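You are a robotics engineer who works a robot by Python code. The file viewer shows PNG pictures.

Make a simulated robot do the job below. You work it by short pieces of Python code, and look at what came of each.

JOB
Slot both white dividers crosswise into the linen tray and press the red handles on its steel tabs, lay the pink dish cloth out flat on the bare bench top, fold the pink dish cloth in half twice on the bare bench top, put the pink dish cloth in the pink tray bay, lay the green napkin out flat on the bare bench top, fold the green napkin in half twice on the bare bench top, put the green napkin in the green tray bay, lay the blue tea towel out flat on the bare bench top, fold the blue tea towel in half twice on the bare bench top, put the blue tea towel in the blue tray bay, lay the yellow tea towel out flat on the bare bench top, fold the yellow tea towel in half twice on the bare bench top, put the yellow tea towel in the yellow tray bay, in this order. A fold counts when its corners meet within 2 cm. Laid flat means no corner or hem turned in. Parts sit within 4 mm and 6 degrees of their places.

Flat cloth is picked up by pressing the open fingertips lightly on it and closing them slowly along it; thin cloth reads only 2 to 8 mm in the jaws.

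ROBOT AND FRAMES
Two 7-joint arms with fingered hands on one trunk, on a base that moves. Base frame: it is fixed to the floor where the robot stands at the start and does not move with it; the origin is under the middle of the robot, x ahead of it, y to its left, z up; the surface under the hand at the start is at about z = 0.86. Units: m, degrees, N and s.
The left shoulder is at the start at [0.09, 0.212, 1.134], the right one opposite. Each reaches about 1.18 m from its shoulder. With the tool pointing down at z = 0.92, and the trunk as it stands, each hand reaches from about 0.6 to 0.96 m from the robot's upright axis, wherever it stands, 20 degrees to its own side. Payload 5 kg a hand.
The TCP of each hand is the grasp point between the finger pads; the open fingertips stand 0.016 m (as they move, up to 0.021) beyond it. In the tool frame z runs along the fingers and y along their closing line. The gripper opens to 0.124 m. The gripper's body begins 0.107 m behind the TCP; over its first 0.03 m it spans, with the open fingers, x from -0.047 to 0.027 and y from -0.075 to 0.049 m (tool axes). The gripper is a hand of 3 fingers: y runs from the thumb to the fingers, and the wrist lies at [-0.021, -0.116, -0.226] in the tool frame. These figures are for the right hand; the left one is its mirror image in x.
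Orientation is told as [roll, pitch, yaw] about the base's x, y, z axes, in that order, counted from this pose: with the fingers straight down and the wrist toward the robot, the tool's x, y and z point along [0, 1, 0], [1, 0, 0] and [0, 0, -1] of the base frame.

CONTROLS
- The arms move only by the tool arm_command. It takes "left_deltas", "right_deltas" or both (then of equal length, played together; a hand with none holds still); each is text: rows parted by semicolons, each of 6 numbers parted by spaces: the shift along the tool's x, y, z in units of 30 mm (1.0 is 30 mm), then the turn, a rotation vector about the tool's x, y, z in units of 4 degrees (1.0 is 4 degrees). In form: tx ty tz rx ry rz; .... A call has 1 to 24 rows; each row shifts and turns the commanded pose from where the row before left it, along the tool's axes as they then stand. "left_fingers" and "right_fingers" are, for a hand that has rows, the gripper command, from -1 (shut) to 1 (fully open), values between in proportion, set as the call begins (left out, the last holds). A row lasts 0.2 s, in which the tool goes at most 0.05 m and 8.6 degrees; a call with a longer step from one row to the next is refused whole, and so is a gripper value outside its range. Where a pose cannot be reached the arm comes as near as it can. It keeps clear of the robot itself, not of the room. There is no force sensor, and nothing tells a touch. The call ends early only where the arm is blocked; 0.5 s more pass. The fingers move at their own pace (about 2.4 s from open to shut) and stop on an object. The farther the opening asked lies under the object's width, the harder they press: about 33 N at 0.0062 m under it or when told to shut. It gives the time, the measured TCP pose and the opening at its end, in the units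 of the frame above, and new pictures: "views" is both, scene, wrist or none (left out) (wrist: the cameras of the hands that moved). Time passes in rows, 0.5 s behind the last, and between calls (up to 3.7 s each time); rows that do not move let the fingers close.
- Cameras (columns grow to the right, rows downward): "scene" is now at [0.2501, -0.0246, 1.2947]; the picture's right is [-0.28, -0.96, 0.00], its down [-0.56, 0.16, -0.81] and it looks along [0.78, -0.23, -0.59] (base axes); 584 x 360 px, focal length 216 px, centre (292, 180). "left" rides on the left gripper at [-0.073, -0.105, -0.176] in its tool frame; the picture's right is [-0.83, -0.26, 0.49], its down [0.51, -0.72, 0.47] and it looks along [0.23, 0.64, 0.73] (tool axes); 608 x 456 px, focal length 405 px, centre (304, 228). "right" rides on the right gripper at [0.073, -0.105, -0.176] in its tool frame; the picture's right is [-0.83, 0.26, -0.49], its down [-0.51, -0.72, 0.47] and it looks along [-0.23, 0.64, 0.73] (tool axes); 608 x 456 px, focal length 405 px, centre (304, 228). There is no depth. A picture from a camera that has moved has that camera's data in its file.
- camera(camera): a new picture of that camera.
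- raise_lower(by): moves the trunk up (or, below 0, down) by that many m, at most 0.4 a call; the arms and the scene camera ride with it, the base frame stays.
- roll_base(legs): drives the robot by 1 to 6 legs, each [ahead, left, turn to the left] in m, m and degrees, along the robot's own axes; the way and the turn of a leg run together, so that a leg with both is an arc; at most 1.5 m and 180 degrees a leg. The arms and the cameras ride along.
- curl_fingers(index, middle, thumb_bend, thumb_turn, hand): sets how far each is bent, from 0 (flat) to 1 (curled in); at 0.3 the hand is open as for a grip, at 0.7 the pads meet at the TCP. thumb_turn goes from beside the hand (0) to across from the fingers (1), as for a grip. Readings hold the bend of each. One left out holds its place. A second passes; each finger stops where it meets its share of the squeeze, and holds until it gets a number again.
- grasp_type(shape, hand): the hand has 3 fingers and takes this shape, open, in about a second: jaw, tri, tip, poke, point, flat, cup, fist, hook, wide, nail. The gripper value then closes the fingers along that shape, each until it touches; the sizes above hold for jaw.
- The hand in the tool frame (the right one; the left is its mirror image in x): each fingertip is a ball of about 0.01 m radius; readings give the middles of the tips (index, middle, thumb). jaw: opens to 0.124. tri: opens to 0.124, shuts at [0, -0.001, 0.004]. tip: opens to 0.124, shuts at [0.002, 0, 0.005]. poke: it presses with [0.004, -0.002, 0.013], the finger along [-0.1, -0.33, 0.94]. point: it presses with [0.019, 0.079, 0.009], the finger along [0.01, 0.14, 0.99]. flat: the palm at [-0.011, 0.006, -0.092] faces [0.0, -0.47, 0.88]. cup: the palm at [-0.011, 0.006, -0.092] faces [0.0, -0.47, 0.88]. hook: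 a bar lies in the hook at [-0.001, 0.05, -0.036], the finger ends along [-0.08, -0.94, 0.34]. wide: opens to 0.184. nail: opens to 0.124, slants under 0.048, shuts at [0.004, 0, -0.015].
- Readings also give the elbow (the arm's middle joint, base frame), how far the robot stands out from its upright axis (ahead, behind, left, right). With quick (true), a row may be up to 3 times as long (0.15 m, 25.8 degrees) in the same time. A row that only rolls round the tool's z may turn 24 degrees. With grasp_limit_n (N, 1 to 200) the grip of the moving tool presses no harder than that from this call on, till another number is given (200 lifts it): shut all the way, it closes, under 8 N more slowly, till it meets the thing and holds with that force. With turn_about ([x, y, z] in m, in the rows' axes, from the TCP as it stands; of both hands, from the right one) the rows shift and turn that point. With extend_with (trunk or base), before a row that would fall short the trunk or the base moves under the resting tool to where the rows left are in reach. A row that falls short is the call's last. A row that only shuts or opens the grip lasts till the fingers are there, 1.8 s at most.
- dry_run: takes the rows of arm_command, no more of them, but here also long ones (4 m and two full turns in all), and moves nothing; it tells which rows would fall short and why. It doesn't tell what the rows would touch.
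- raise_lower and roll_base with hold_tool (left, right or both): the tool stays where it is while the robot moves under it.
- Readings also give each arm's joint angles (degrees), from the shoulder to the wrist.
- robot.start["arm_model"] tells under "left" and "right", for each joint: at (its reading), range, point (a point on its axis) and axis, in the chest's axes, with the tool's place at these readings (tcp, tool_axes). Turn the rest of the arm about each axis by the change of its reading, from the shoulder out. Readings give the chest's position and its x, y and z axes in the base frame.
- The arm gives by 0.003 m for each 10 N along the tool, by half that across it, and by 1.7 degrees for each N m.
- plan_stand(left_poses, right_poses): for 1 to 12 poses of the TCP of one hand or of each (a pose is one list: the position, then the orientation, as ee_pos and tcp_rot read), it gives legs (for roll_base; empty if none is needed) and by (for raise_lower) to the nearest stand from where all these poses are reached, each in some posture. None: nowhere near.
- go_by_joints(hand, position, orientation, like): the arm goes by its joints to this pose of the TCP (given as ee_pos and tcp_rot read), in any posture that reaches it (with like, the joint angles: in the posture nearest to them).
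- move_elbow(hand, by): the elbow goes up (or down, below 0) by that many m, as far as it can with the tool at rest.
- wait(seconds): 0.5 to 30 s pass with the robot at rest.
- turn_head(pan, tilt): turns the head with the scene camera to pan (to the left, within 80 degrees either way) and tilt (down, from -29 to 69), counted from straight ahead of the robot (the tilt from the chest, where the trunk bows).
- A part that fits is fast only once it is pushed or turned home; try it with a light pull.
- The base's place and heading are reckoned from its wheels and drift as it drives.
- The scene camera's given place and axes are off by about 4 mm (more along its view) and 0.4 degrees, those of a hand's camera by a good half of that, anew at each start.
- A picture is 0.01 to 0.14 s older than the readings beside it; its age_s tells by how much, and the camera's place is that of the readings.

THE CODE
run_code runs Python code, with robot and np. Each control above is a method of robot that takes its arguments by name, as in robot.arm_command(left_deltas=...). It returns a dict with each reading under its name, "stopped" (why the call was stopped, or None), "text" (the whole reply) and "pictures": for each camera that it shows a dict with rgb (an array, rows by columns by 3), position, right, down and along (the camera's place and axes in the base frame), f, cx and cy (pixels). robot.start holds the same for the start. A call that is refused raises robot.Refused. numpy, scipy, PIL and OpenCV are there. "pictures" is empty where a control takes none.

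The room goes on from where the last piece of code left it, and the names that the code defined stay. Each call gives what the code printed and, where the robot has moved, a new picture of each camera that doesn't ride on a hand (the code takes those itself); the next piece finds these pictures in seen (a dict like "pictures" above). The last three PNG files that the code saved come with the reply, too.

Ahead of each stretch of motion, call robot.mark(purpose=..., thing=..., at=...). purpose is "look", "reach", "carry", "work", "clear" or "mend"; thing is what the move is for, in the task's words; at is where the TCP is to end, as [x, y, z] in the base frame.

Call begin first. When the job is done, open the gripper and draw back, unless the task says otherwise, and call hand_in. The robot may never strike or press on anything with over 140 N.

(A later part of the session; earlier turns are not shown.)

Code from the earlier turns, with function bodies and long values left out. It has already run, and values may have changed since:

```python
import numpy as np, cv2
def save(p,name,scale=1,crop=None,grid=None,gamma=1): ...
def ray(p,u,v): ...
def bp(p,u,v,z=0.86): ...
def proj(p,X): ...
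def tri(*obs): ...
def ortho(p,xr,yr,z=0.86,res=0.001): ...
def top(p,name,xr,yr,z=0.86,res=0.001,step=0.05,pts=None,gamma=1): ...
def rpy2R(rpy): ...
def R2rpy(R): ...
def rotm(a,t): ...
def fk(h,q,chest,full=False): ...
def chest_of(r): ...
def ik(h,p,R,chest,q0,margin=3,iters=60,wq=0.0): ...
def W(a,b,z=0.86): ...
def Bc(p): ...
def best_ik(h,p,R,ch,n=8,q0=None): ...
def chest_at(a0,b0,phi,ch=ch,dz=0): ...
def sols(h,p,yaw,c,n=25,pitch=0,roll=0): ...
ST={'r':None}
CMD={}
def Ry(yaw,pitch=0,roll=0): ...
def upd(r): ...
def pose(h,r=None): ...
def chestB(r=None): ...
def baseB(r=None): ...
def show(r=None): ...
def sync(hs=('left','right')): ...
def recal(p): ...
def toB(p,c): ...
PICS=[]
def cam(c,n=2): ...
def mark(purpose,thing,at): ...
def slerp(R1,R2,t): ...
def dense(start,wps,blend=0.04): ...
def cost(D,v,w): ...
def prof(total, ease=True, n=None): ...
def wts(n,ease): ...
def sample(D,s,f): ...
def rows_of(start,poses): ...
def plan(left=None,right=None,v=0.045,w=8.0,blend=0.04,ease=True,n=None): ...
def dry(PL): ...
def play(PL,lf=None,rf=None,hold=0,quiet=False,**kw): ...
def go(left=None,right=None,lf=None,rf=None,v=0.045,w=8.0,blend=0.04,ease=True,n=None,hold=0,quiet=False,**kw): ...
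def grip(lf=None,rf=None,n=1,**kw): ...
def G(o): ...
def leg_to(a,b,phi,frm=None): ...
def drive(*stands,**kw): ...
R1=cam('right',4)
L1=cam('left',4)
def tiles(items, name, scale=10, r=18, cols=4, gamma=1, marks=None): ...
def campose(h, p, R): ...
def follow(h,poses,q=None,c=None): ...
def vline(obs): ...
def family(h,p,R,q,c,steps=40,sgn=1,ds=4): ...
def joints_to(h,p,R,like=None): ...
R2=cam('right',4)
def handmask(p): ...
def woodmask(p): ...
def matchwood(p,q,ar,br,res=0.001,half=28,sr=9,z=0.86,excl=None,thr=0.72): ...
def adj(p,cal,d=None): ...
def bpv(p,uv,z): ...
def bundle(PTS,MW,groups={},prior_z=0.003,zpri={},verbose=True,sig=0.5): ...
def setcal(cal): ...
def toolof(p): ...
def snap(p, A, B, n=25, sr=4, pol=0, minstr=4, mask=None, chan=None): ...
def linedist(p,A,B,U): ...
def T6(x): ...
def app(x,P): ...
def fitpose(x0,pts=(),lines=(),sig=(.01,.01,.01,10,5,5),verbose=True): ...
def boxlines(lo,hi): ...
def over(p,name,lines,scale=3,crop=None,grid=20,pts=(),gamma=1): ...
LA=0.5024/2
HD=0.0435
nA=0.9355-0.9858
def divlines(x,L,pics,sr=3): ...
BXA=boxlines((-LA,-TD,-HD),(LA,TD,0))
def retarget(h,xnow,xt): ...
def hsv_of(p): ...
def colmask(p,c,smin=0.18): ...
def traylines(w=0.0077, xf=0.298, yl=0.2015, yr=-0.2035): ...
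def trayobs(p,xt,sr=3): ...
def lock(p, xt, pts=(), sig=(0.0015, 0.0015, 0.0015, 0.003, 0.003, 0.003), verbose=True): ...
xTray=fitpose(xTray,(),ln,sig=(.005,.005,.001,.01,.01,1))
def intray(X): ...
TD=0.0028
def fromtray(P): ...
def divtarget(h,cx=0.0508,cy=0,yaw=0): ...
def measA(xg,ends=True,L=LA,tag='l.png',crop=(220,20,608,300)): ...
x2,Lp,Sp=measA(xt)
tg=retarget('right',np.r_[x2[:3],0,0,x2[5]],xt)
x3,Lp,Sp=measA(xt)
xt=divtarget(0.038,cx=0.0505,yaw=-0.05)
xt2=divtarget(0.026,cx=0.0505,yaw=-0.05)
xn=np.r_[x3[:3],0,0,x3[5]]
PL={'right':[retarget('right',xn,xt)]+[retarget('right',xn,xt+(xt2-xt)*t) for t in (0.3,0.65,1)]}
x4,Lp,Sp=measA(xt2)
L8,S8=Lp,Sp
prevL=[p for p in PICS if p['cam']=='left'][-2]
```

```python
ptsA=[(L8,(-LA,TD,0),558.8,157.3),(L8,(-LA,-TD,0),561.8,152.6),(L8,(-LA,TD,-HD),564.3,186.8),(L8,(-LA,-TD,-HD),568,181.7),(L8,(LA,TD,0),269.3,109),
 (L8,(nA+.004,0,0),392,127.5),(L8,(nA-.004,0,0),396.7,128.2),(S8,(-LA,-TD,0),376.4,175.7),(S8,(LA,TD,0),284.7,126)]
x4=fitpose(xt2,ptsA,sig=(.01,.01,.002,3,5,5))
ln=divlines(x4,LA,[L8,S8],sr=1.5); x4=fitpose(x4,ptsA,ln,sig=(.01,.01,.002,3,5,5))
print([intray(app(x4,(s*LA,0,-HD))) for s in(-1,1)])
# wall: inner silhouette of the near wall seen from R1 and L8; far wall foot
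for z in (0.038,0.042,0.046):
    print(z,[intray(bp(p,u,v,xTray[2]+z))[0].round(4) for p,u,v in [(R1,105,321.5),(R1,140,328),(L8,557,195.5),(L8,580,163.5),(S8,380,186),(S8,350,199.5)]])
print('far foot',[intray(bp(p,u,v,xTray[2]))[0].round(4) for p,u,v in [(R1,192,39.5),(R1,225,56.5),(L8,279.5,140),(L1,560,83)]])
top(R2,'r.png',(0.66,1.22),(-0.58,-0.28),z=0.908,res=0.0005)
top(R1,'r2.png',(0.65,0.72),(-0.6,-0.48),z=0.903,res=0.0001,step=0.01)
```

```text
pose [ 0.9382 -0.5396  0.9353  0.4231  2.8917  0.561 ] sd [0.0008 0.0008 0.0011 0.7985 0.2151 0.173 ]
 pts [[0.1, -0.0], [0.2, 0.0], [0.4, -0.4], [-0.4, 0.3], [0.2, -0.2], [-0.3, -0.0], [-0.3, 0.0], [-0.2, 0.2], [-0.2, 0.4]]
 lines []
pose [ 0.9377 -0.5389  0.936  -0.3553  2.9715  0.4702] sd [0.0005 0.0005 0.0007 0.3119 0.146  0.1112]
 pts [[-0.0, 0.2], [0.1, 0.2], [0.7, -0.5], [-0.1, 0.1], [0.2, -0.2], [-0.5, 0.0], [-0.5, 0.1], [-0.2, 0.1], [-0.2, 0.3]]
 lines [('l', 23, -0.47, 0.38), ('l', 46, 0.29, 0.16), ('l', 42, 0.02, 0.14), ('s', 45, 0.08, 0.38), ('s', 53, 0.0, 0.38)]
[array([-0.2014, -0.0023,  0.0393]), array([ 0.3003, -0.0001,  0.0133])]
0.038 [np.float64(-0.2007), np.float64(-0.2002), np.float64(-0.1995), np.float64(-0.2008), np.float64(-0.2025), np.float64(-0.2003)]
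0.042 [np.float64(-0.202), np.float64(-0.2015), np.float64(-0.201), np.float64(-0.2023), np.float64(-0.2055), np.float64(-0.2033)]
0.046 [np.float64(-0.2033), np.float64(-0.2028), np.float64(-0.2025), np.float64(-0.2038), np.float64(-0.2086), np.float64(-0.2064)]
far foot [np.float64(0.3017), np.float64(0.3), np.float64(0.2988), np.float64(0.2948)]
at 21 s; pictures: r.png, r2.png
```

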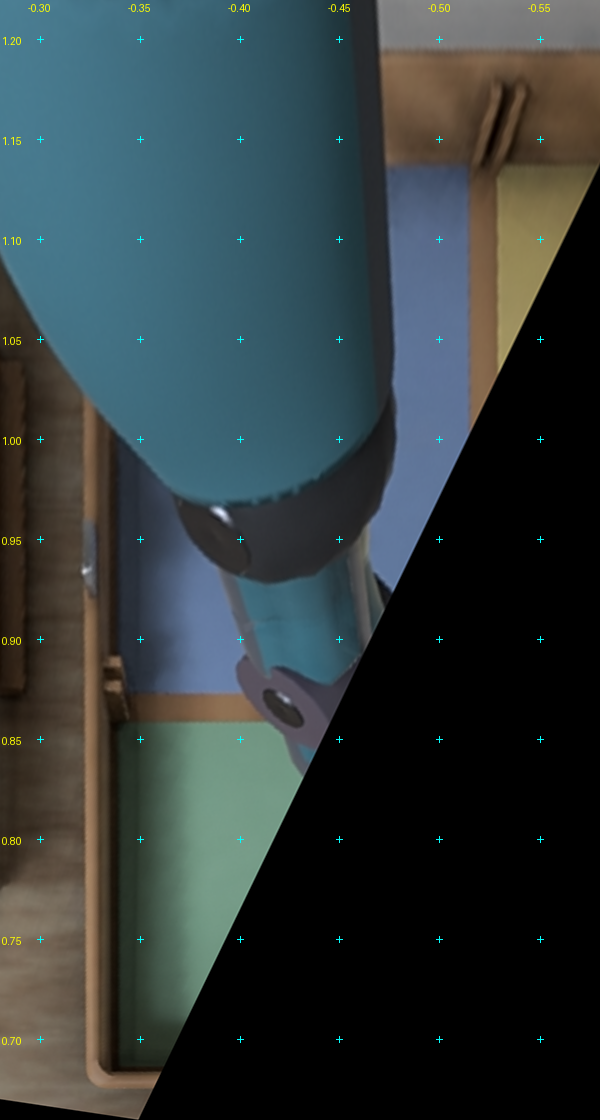

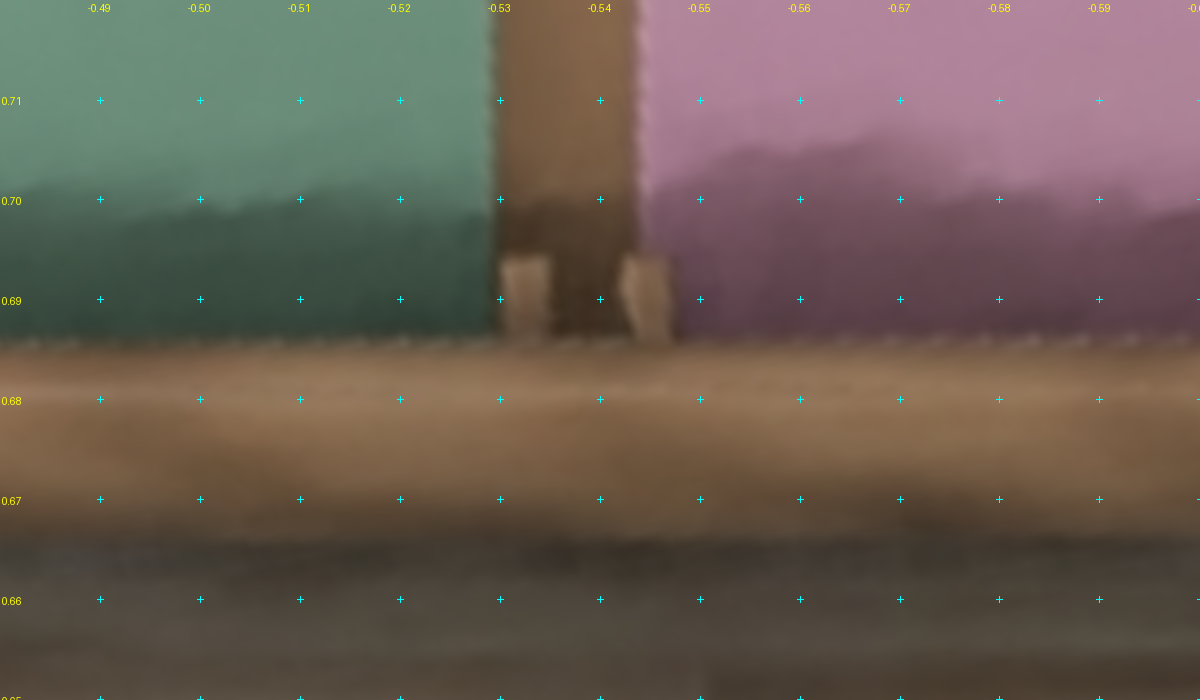

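```python
mark('work','long white divider',(0.9365,-0.538,0.9))
def rot_about(P,pt,axis,deg):
    D=rotm(np.array(axis,float),np.radians(deg)); return (D@(P[0]-pt)+pt,D@P[1])
far=app(x4,(LA,0,-HD)); P0_=CMD['right']; rowsA=[]
for yw,pt in [(-0.08,-0.5),(-0.17,-1.0),(-0.26,-1.5),(-0.35,-2.0),(-0.42,-2.5)]:
    P=rot_about(P0_,P0_[0],(0,1,0),pt); P=rot_about(P,far,(0,0,1),yw); rowsA.append((P[0]+[0.0003,0,0],P[1]))
play({'right':rowsA},hold=1)
L9=lock(cam('left',4),xTray); S9=lock(cam('scene',6),xTray)
tiles([(L9,561,176),(L8,561,176),(L9,279,117),(S9,372,182),(S9,287,132),(L9,396,134)],'t.png',scale=12,r=24,cols=3,gamma=0.7)
```

```text
t 22.4 stopped: None base [  0.1485  -0.0008 -14.7   ] chest z 1.1427
  left [ 0.6769 -0.2912  1.1196] [  0.2  -4.  -30. ] open 0.1237 elb [0.76 0.18 1.23] q [ 134   18  -72  120   68 -100   82] err [-3.1 -1.2 -0.4]
  right [ 0.9368 -0.5376  0.9261] [-1.2 -1.8 89.2] open 0.0 elb [ 0.52 -0.56  1.09] q [ 116   34  -66   43  110 -100  -91] err [ 0.3 -0.3 -0.3]
lock left 30 [-0.   1.2 -0. ] [ 0.05 -0.05 -0.08] [(23, -0.01), (23, 0.01), (19, 0.02), (24, -0.01), (24, 0.04), (18, -0.03)] []
lock scene 31 [ 0.  -0.1 -0. ] [-0.03 -0.02 -0.07] [(7, 0.04), (9, 0.02), (12, -0.01)] []
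at 22 s; pictures: scene, t.png
```

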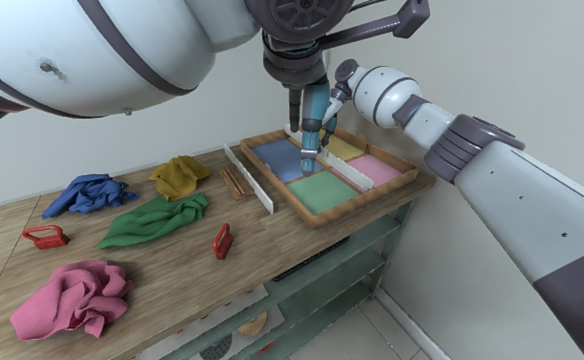

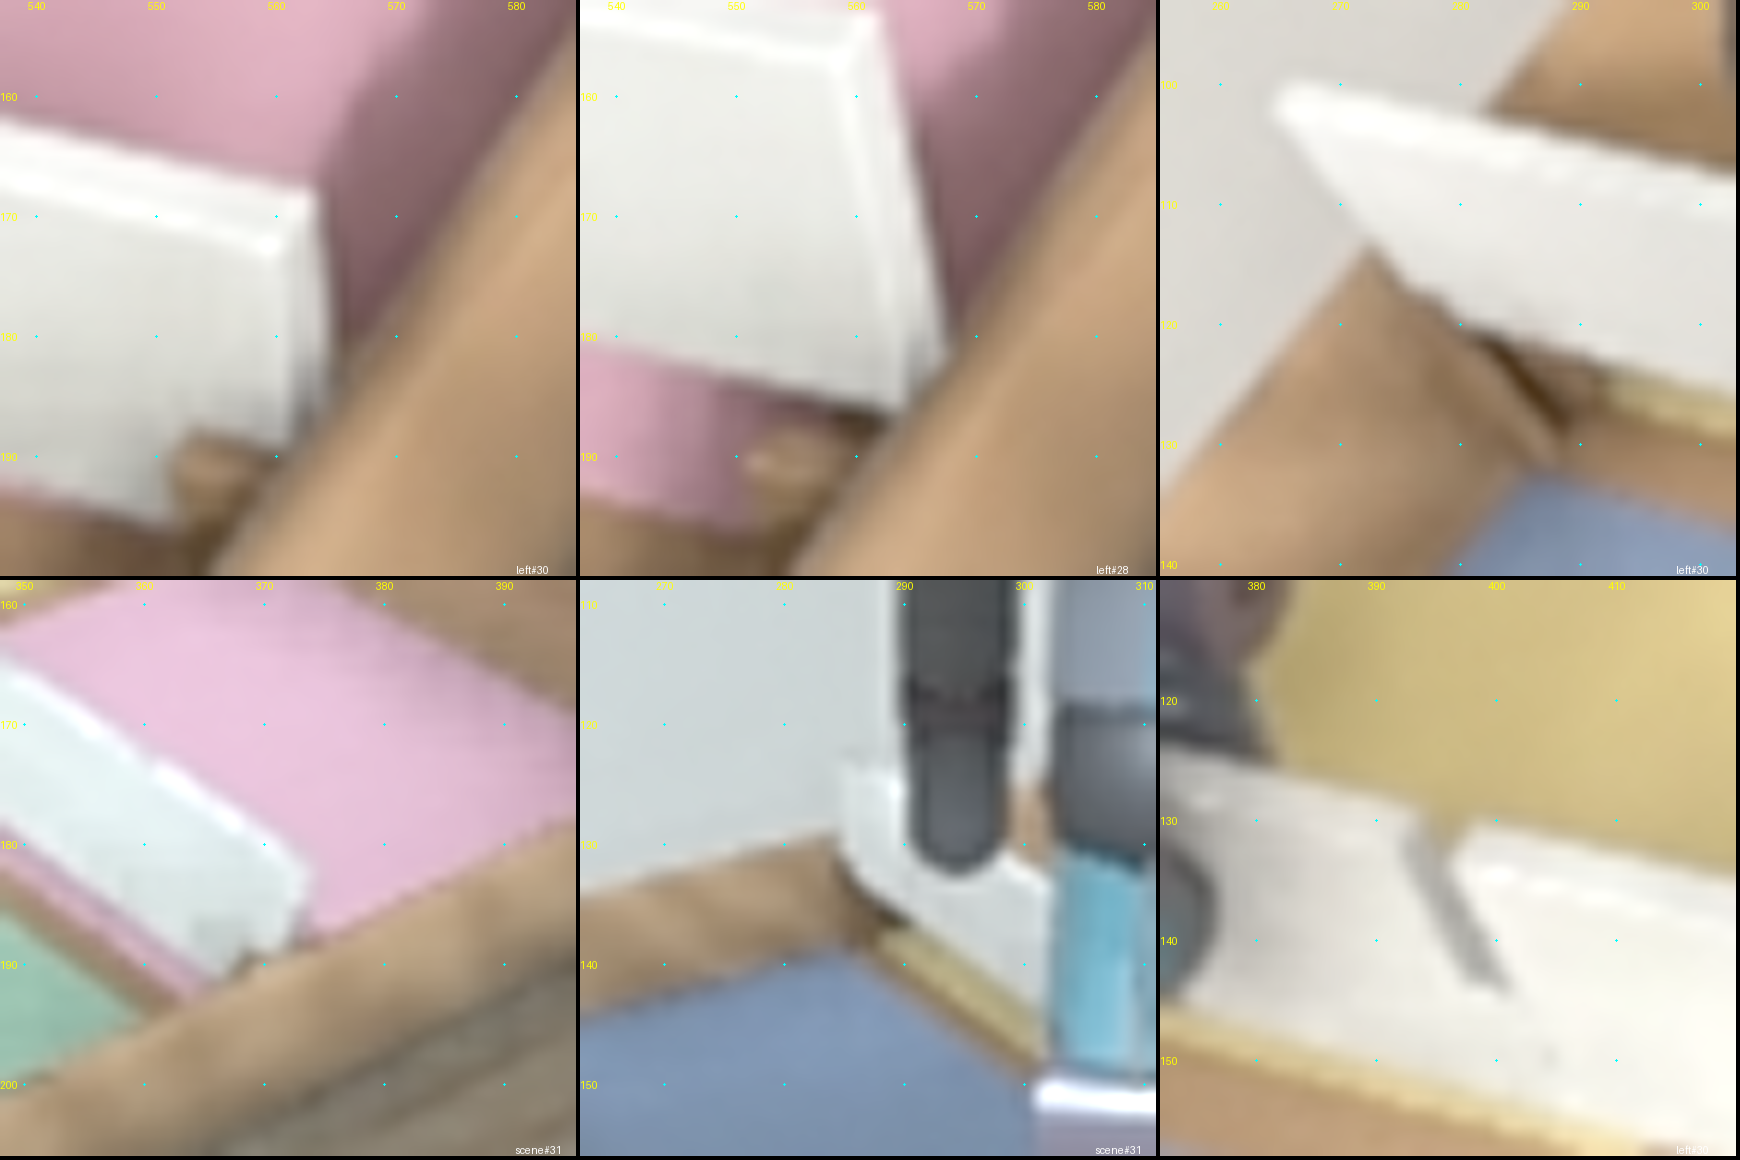

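```python
P=CMD['right']
play({'right':[(P[0]+[0,0,-d],P[1]) for d in (0.005,0.012,0.019,0.024,0.028,0.031)]},hold=1)
xs=divtarget(0.0)
L10=lock(cam('left',4),xTray); S10=lock(cam('scene',6),xTray)
over(L10,'l.png',[app(xs,l) for l in BXA],4,(220,20,608,300))
print(ST['r']['right_fingertips'])
```

```text
t 23.9 stopped: None base [  0.1484  -0.0007 -14.7   ] chest z 1.144
  left [ 0.6754 -0.2906  1.1199] [  0.2  -4.  -30. ] open 0.1237 elb [0.76 0.18 1.23] q [ 134   18  -72  120   68 -100   82] err [-4.6 -0.6 -0.1]
  right [ 0.9379 -0.5368  0.9011] [-1.3 -1.9 89.1] open 0.0 elb [ 0.53 -0.56  1.08] q [114  33 -65  42 110 -99 -92] err [1.5 0.5 5.7]
lock left 32 [ 0.2 -0.1 -0.2] [ 0.04 -0.01 -0.17] [(23, -0.01), (20, 0.05), (4, 0.04), (24, 0.02), (21, -0.02)] []
lock scene 33 [-0. -0.  0.] [ 0. -0. -0.] [(16, 0.0)] []
[[0.009, 0.0078, 0.0043], [-0.0154, 0.0092, 0.0036], [0.0006, -0.0107, 0.0033]]
at 24 s; pictures: scene, l.png
```

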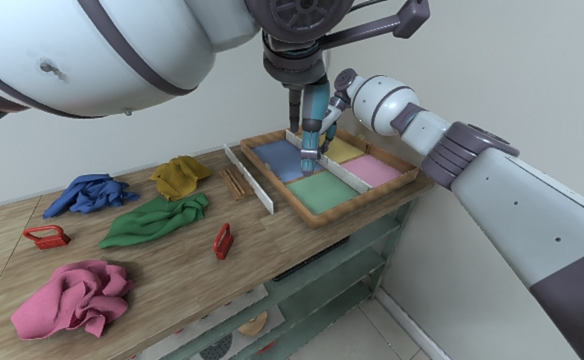

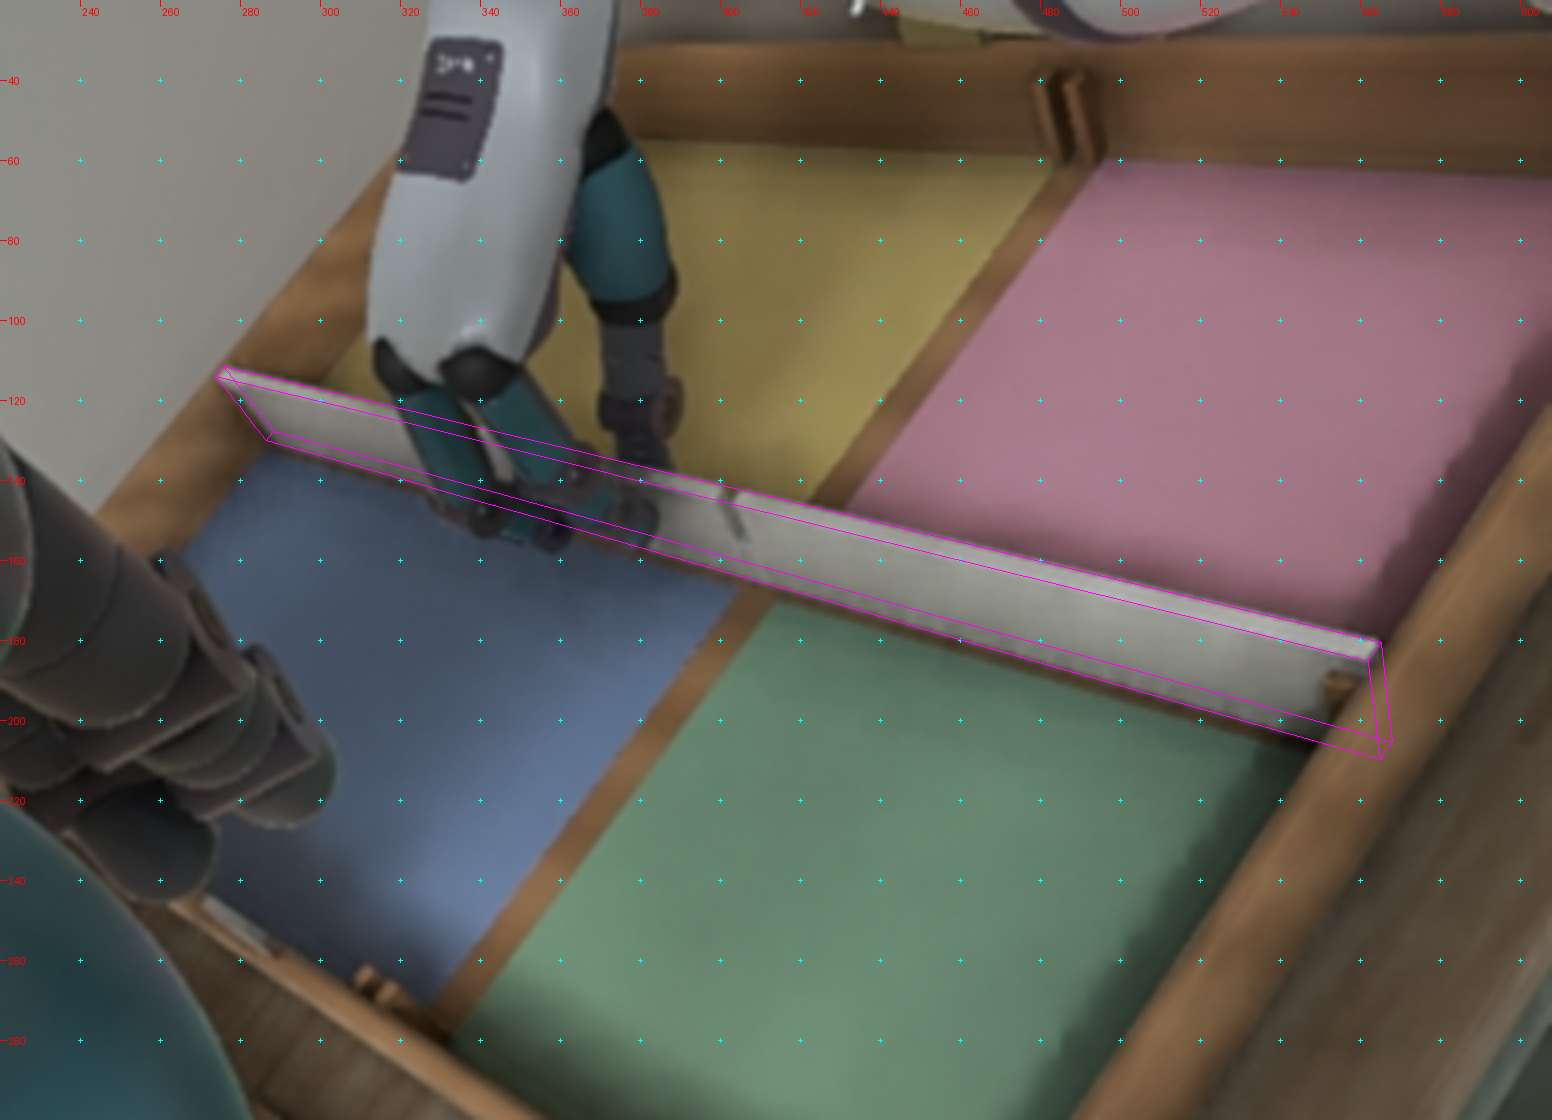

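```python
P=CMD['right']
play({'right':[(P[0]+[0,0,d],P[1]) for d in (0.005,0.0085)]},hold=1)
L11=lock(cam('left',4),xTray)
ln=divlines(xs,LA,[L10],sr=3); xa=fitpose(xs,(),ln,sig=(.0001,.0001,.005,.1,2,.01))
ln=divlines(xs,LA,[L11],sr=3); xb=fitpose(xs,(),ln,sig=(.0001,.0001,.005,.1,2,.01))
print(xs)
```

```text
t 24.7 stopped: None base [  0.1485  -0.0008 -14.7   ] chest z 1.1438
  left [ 0.6772 -0.2911  1.1199] [  0.2  -4.  -30. ] open 0.1237 elb [0.76 0.18 1.23] q [ 134   18  -72  120   68 -100   82] err [-2.8 -1.1 -0.1]
  right [ 0.9379 -0.5383  0.9032] [-1.2 -1.8 89. ] open 0.0 elb [ 0.52 -0.56  1.08] q [ 115   33  -65   43  109 -100  -92] err [ 1.5 -1.  -0.7]
lock left 34 [-0.3  0.5  0. ] [ 0.02 -0.09 -0.11] [(5, -0.01), (23, -0.0), (19, 0.04), (24, -0.01), (24, 0.02), (21, -0.01)] []
pose [ 0.9368 -0.538   0.9092 -0.0457  0.0951  0.2124] sd [0.0001 0.0001 0.0003 0.1088 0.0787 0.01  ]
 pts []
 lines [('l', 43, -0.39, 0.46), ('l', 48, 0.28, 0.45), ('l', 44, 0.09, 0.28)]
pose [ 0.9368 -0.538   0.912  -0.1228 -0.1736  0.2125] sd [0.0001 0.0001 0.0003 0.1724 0.0799 0.01  ]
 pts []
 lines [('l', 35, -0.5, 0.69), ('l', 48, 0.25, 0.67), ('l', 44, 0.25, 0.14)]
[ 0.9368 -0.538   0.9098  0.      0.      0.2125]
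at 25 s; pictures: scene
```

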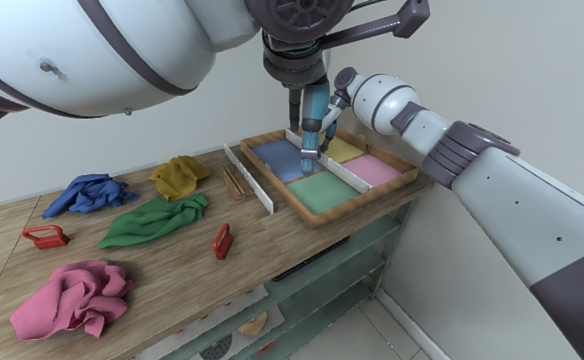

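```python
P=CMD['right']; z0=P[0][2]
def atz(z,P=None):
    P=P or CMD['right']; return (np.r_[P[0][:2],z],P[1])
play({'right':[atz(z) for z in (0.900,0.896,0.892,0.889,0.888)]},hold=1)
L12=lock(cam('left',4),xTray,verbose=False)
xa=fitpose(xs,(),divlines(xs,LA,[L12],sr=3),sig=(.0001,.0001,.005,.1,2,.01))
zs=pose('right')[0][2]
```

```text
t 25.9 stopped: None base [  0.1485  -0.0008 -14.7   ] chest z 1.1433
  left [ 0.6756 -0.2902  1.1191] [  0.2  -4.  -30. ] open 0.1237 elb [0.76 0.18 1.23] q [ 134   18  -72  120   68 -100   82] err [-4.4 -0.2 -0.9]
  right [ 0.9388 -0.5366  0.8994] [-1.6 -1.7 89.2] open 0.0 elb [ 0.52 -0.56  1.08] q [114  33 -65  42 109 -99 -92] err [ 2.4  0.7 11.4]
pose [ 0.9368 -0.538   0.9092 -0.1704  0.0876  0.2125] sd [0.0001 0.0001 0.0003 0.2171 0.0811 0.01  ]
 pts []
 lines [('l', 41, -0.59, 0.5), ('l', 48, 0.22, 0.54), ('l', 45, 0.24, 0.38)]
at 26 s; pictures: scene
```

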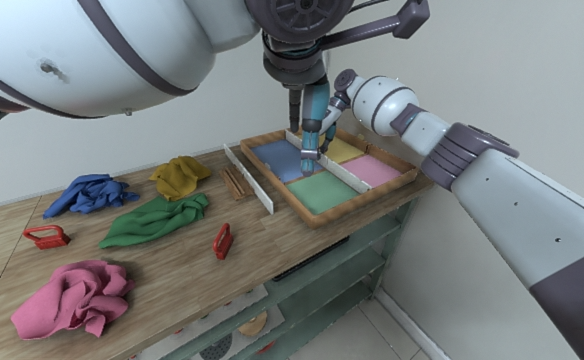

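```python
play({'right':[atz(z) for z in (0.895,0.900,0.903)]},hold=1)
L13=lock(cam('left',4),xTray,verbose=False)
xb=fitpose(xs,(),divlines(xs,LA,[L13],sr=3),sig=(.0001,.0001,.005,.1,2,.01))
```

```text
t 27.0 stopped: None base [  0.1485  -0.0008 -14.7   ] chest z 1.1463
  left [ 0.6771 -0.2901  1.12  ] [  0.2  -4.  -30. ] open 0.1237 elb [0.76 0.18 1.22] q [ 134   18  -72  120   68 -100   82] err [-2.9 -0.1  0. ]
  right [ 0.9389 -0.5376  0.9028] [-1.1 -1.8 89.1] open 0.0 elb [ 0.52 -0.56  1.08] q [115  33 -66  43 110 -99 -92] err [ 2.5 -0.3 -0.2]
pose [ 0.9368 -0.538   0.9111 -0.2666  0.5661  0.2125] sd [0.0001 0.0001 0.0003 0.2841 0.0817 0.01  ]
 pts []
 lines [('l', 34, -0.57, 0.39), ('l', 48, 0.27, 0.57), ('l', 45, 0.27, 0.28)]
at 27 s; pictures: scene
```

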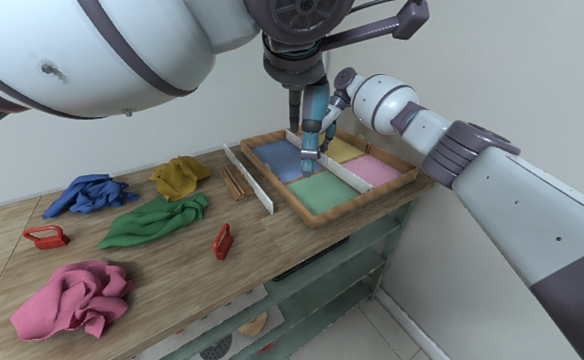

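```python
pts=np.array([(0.885,-0.335,0.91),(0.885,-0.538,0.91),(0.885,-0.742,0.91),(0.885,-0.335,0.97),(0.885,-0.742,0.97),(0.94,-0.328,0.93),(0.94,-0.748,0.93)])
for p,y,pi in [((0.9,-0.08,1.12),-70,0),((0.9,-0.08,1.12),-80,0),((0.92,-0.08,1.10),-75,-8),((0.92,-0.08,1.10),-65,-8),((0.9,-0.1,1.10),-70,-10)]:
    R=rotm(np.array([0,0,1.]),np.radians(y))@Ry(0,pi)
    c_=campose('left',p,R); f=follow('left',plan(left=[(p,R)])['left'])[-1]
    print(p,y,pi,np.round(c_['position'],2),np.round(proj(c_,pts)).astype(int).tolist(),np.round(f[0]),round(f[1],4),np.round(f[2],2))
print(np.allclose(Ry(-70,-10),rotm(np.array([0,0,1.]),np.radians(-70))@Ry(0,-10)))
```

```text
(0.9, -0.08, 1.12) -70 0 [ 0.8  -0.01  1.29] [[408, 163], [395, 57], [386, -18], [392, 131], [373, -52], [360, 171], [352, -15]] [123.  45. -62. 101.  94. -80.   1.] 0.0 [0.72 0.4  1.14]
(0.9, -0.08, 1.12) -80 0 [0.81 0.01 1.29] [[374, 174], [346, 80], [327, 15], [354, 145], [311, -14], [329, 188], [295, 21]] [122.  44. -61.  97.  99. -81. -11.] 0.0 [0.72 0.39 1.14]
(0.92, -0.08, 1.1) -75 -8 [0.82 0.02 1.26] [[420, 183], [399, 91], [386, 31], [401, 148], [372, 1], [370, 193], [354, 35]] [118.  48. -61. 100.  97. -71.  -9.] 0.0 [0.71 0.42 1.12]
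(0.92, -0.08, 1.1) -65 -8 [0.8  0.   1.26] [[459, 174], [453, 70], [450, 0], [442, 137], [439, -35], [405, 180], [414, 3]] [119.  49. -62. 104.  90. -69.   4.] 0.0 [0.7  0.42 1.13]
(0.9, -0.1, 1.1) -70 -10 [ 0.79 -0.    1.25] [[427, 203], [418, 103], [412, 37], [408, 168], [399, 6], [376, 210], [378, 41]] [118.  49. -62. 105.  92. -67.   1.] 0.0 [0.7  0.42 1.12]
True
at 27 s; pictures: none, as the robot has not moved
```

```python
play({'right':[atz(0.900),atz(0.898)]},quiet=True)
mark('clear','long white divider',(0.937,-0.538,0.98))
grip(rf=G(0.032),n=1,quiet=True)
print(ST['r']['clock'],ST['r']['right_opening'])
mark('reach','short white divider',(1.019,-0.26,0.902))
P=CMD['right']
PL=plan(right=[(np.r_[P[0][:2],0.985],P[1]),((1.019,-0.26,0.985),Ry(89.4)),((1.019,-0.26,0.945),Ry(89.4))],left=[((0.74,-0.12,1.14),Ry(-45,-8)),((0.92,-0.085,1.10),Ry(-72,-12))],v=0.04,blend=0.04)
print(dry(PL)['text'][:200])
play(PL)
R14=cam('right',3); L14=cam('left',4); S14=cam('scene',4)
save(R14,'r.png',2.5,grid=20);save(L14,'l.png',2.5,grid=20)
```

```text
29.2 0.0311
every row is in reach
left fingertips at the last pose, as now bent (base frame): [[0.86, -0.391, 1.11], [0.886, -0.39, 1.109], [0.862, -0.25, 1.082]]
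right fingertips at the last pose, as now bent (b
t 32.1 stopped: None base [  0.1485  -0.0008 -14.7   ] chest z 1.1441
  left [ 0.9185 -0.0865  1.1004] [ -0.1 -12.  -71.9] open 0.1237 elb [0.7  0.42 1.1 ] q [116  49 -58 103  94 -67  -5] err [-1.5 -1.5  0.4]
  right [ 1.0181 -0.2605  0.9474] [ 0.1 -0.3 89.6] open 0.0315 elb [ 0.61 -0.45  1.1 ] q [118  16 -68  47 108 -90 -72] err [-0.9 -0.5  2.4]
at 32 s; pictures: scene, r.png, l.png
```

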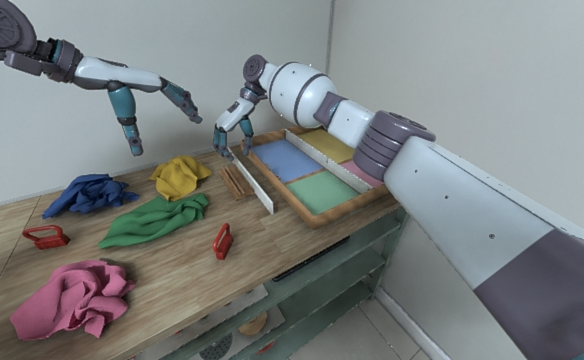

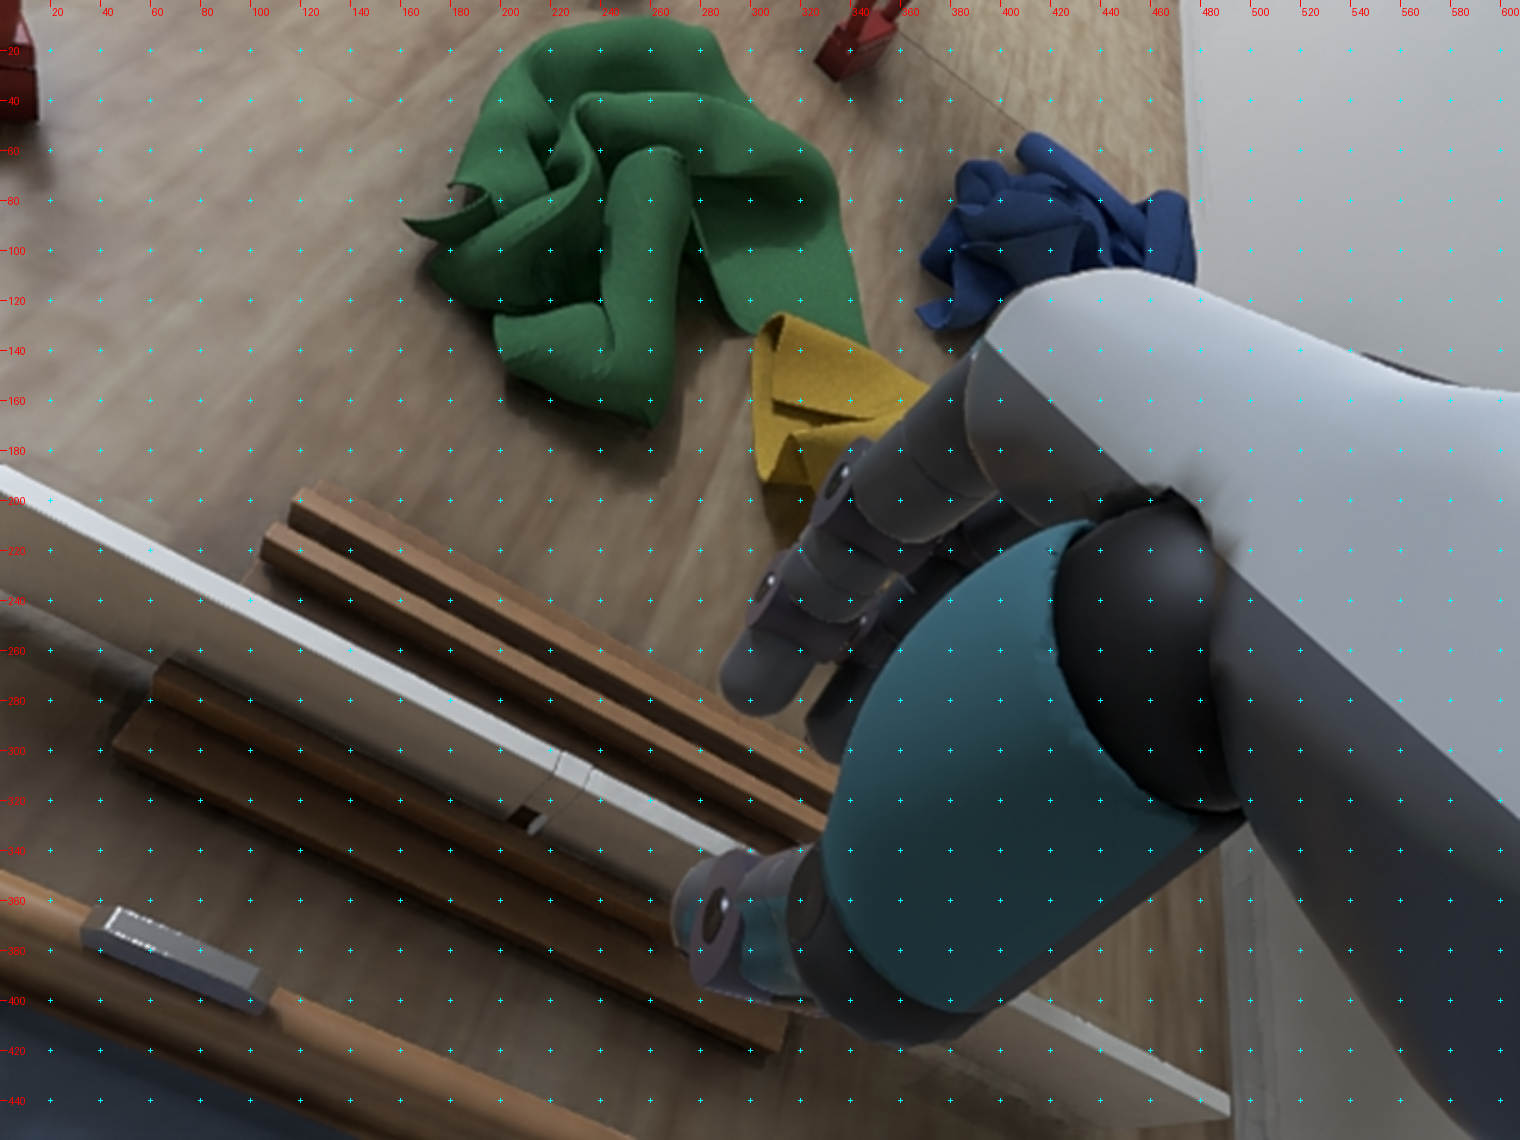

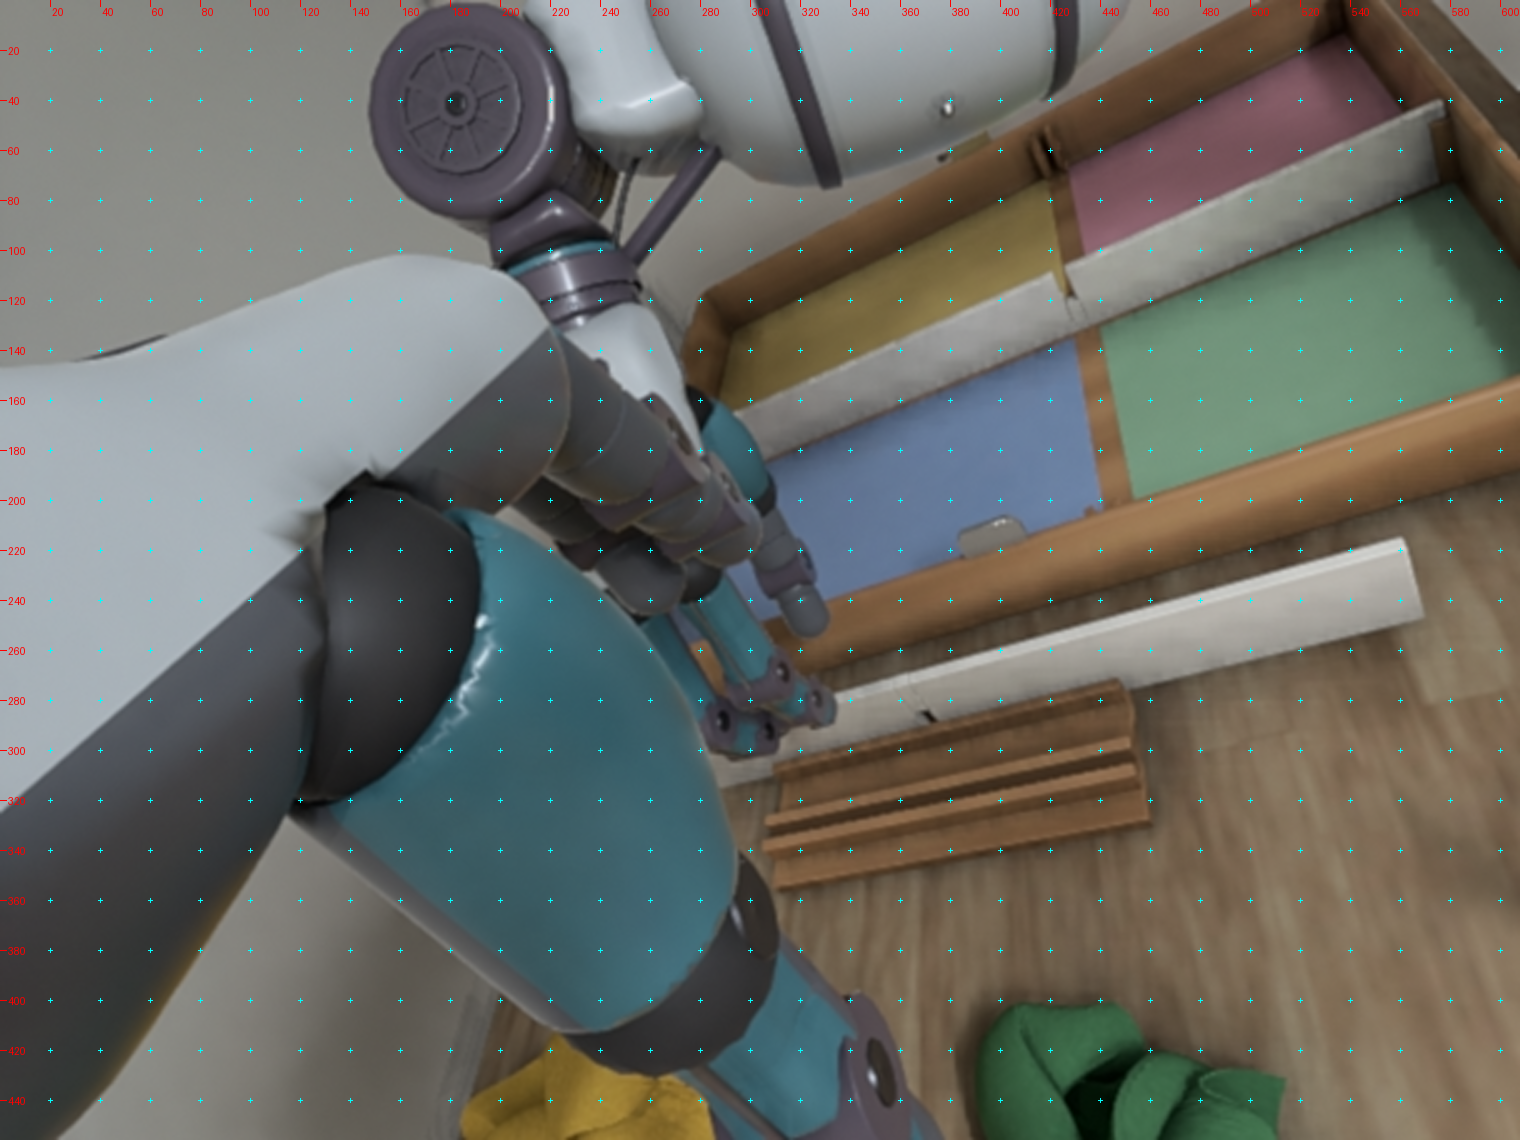

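```python
print(bp(R14,229.5,307,0.9112),bp(R14,10,196.5,0.9112),toolof(R14)[0])
go(right=[((1.019,-0.2597,0.902),Ry(89.4))],v=0.022)
grip(rf=-1,n=1)
mark('carry','short white divider',(0.886,-0.572,0.9))
go(right=[((1.019,-0.26,0.945),Ry(89.4)),((1.01,-0.275,0.99),Ry(89.4))],v=0.025,blend=0.015)
R15=cam('right',3); L15=cam('left',4); S15=cam('scene',4)
save(R15,'r.png',3,(0,100,608,456),grid=20);save(L15,'l.png',4,(260,120,608,360),grid=20)
```

```text
[ 0.9857 -0.2607  0.9112] [ 0.8623 -0.2624  0.9112] [ 1.0173 -0.2609  0.9464]
t 33.0 stopped: None base [  0.1485  -0.0008 -14.7   ] chest z 1.145
  left [ 0.919  -0.0865  1.1   ] [ -0.1 -12.  -71.8] open 0.1237 elb [0.7  0.43 1.1 ] q [116  49 -58 103  94 -67  -5] err [-1.  -1.5  0. ]
  right [ 1.0205 -0.2587  0.9042] [-0.  -0.4 89.7] open 0.0315 elb [ 0.6  -0.44  1.08] q [116  16 -69  47 108 -88 -74] err [1.5 1.  2.2]
t 34.8 stopped: None base [  0.1485  -0.0008 -14.7   ] chest z 1.1449
  left [ 0.919  -0.0866  1.1   ] [ -0.1 -12.  -71.8] open 0.1237 elb [0.7  0.43 1.1 ] q [116  49 -58 103  94 -67  -5] err [-1.  -1.6  0. ]
  right [ 1.0208 -0.2596  0.9041] [ 0.  -0.4 89.6] open 0.0002 elb [ 0.6  -0.44  1.08] q [116  16 -69  47 108 -88 -74] err [1.8 0.1 2.1]
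t 36.3 stopped: None base [  0.1485  -0.0008 -14.7   ] chest z 1.1451
  left [ 0.9191 -0.086   1.0993] [ -0.1 -12.  -71.8] open 0.1237 elb [0.7  0.42 1.1 ] q [116  49 -58 103  94 -67  -5] err [-0.9 -1.  -0.7]
  right [ 1.0123 -0.276   0.9903] [-0.1 -0.4 89.7] open 0.0002 elb [ 0.6  -0.46  1.12] q [121  17 -68  48 109 -93 -71] err [ 2.3 -1.   0.3]
at 36 s; pictures: scene, r.png, l.png
```

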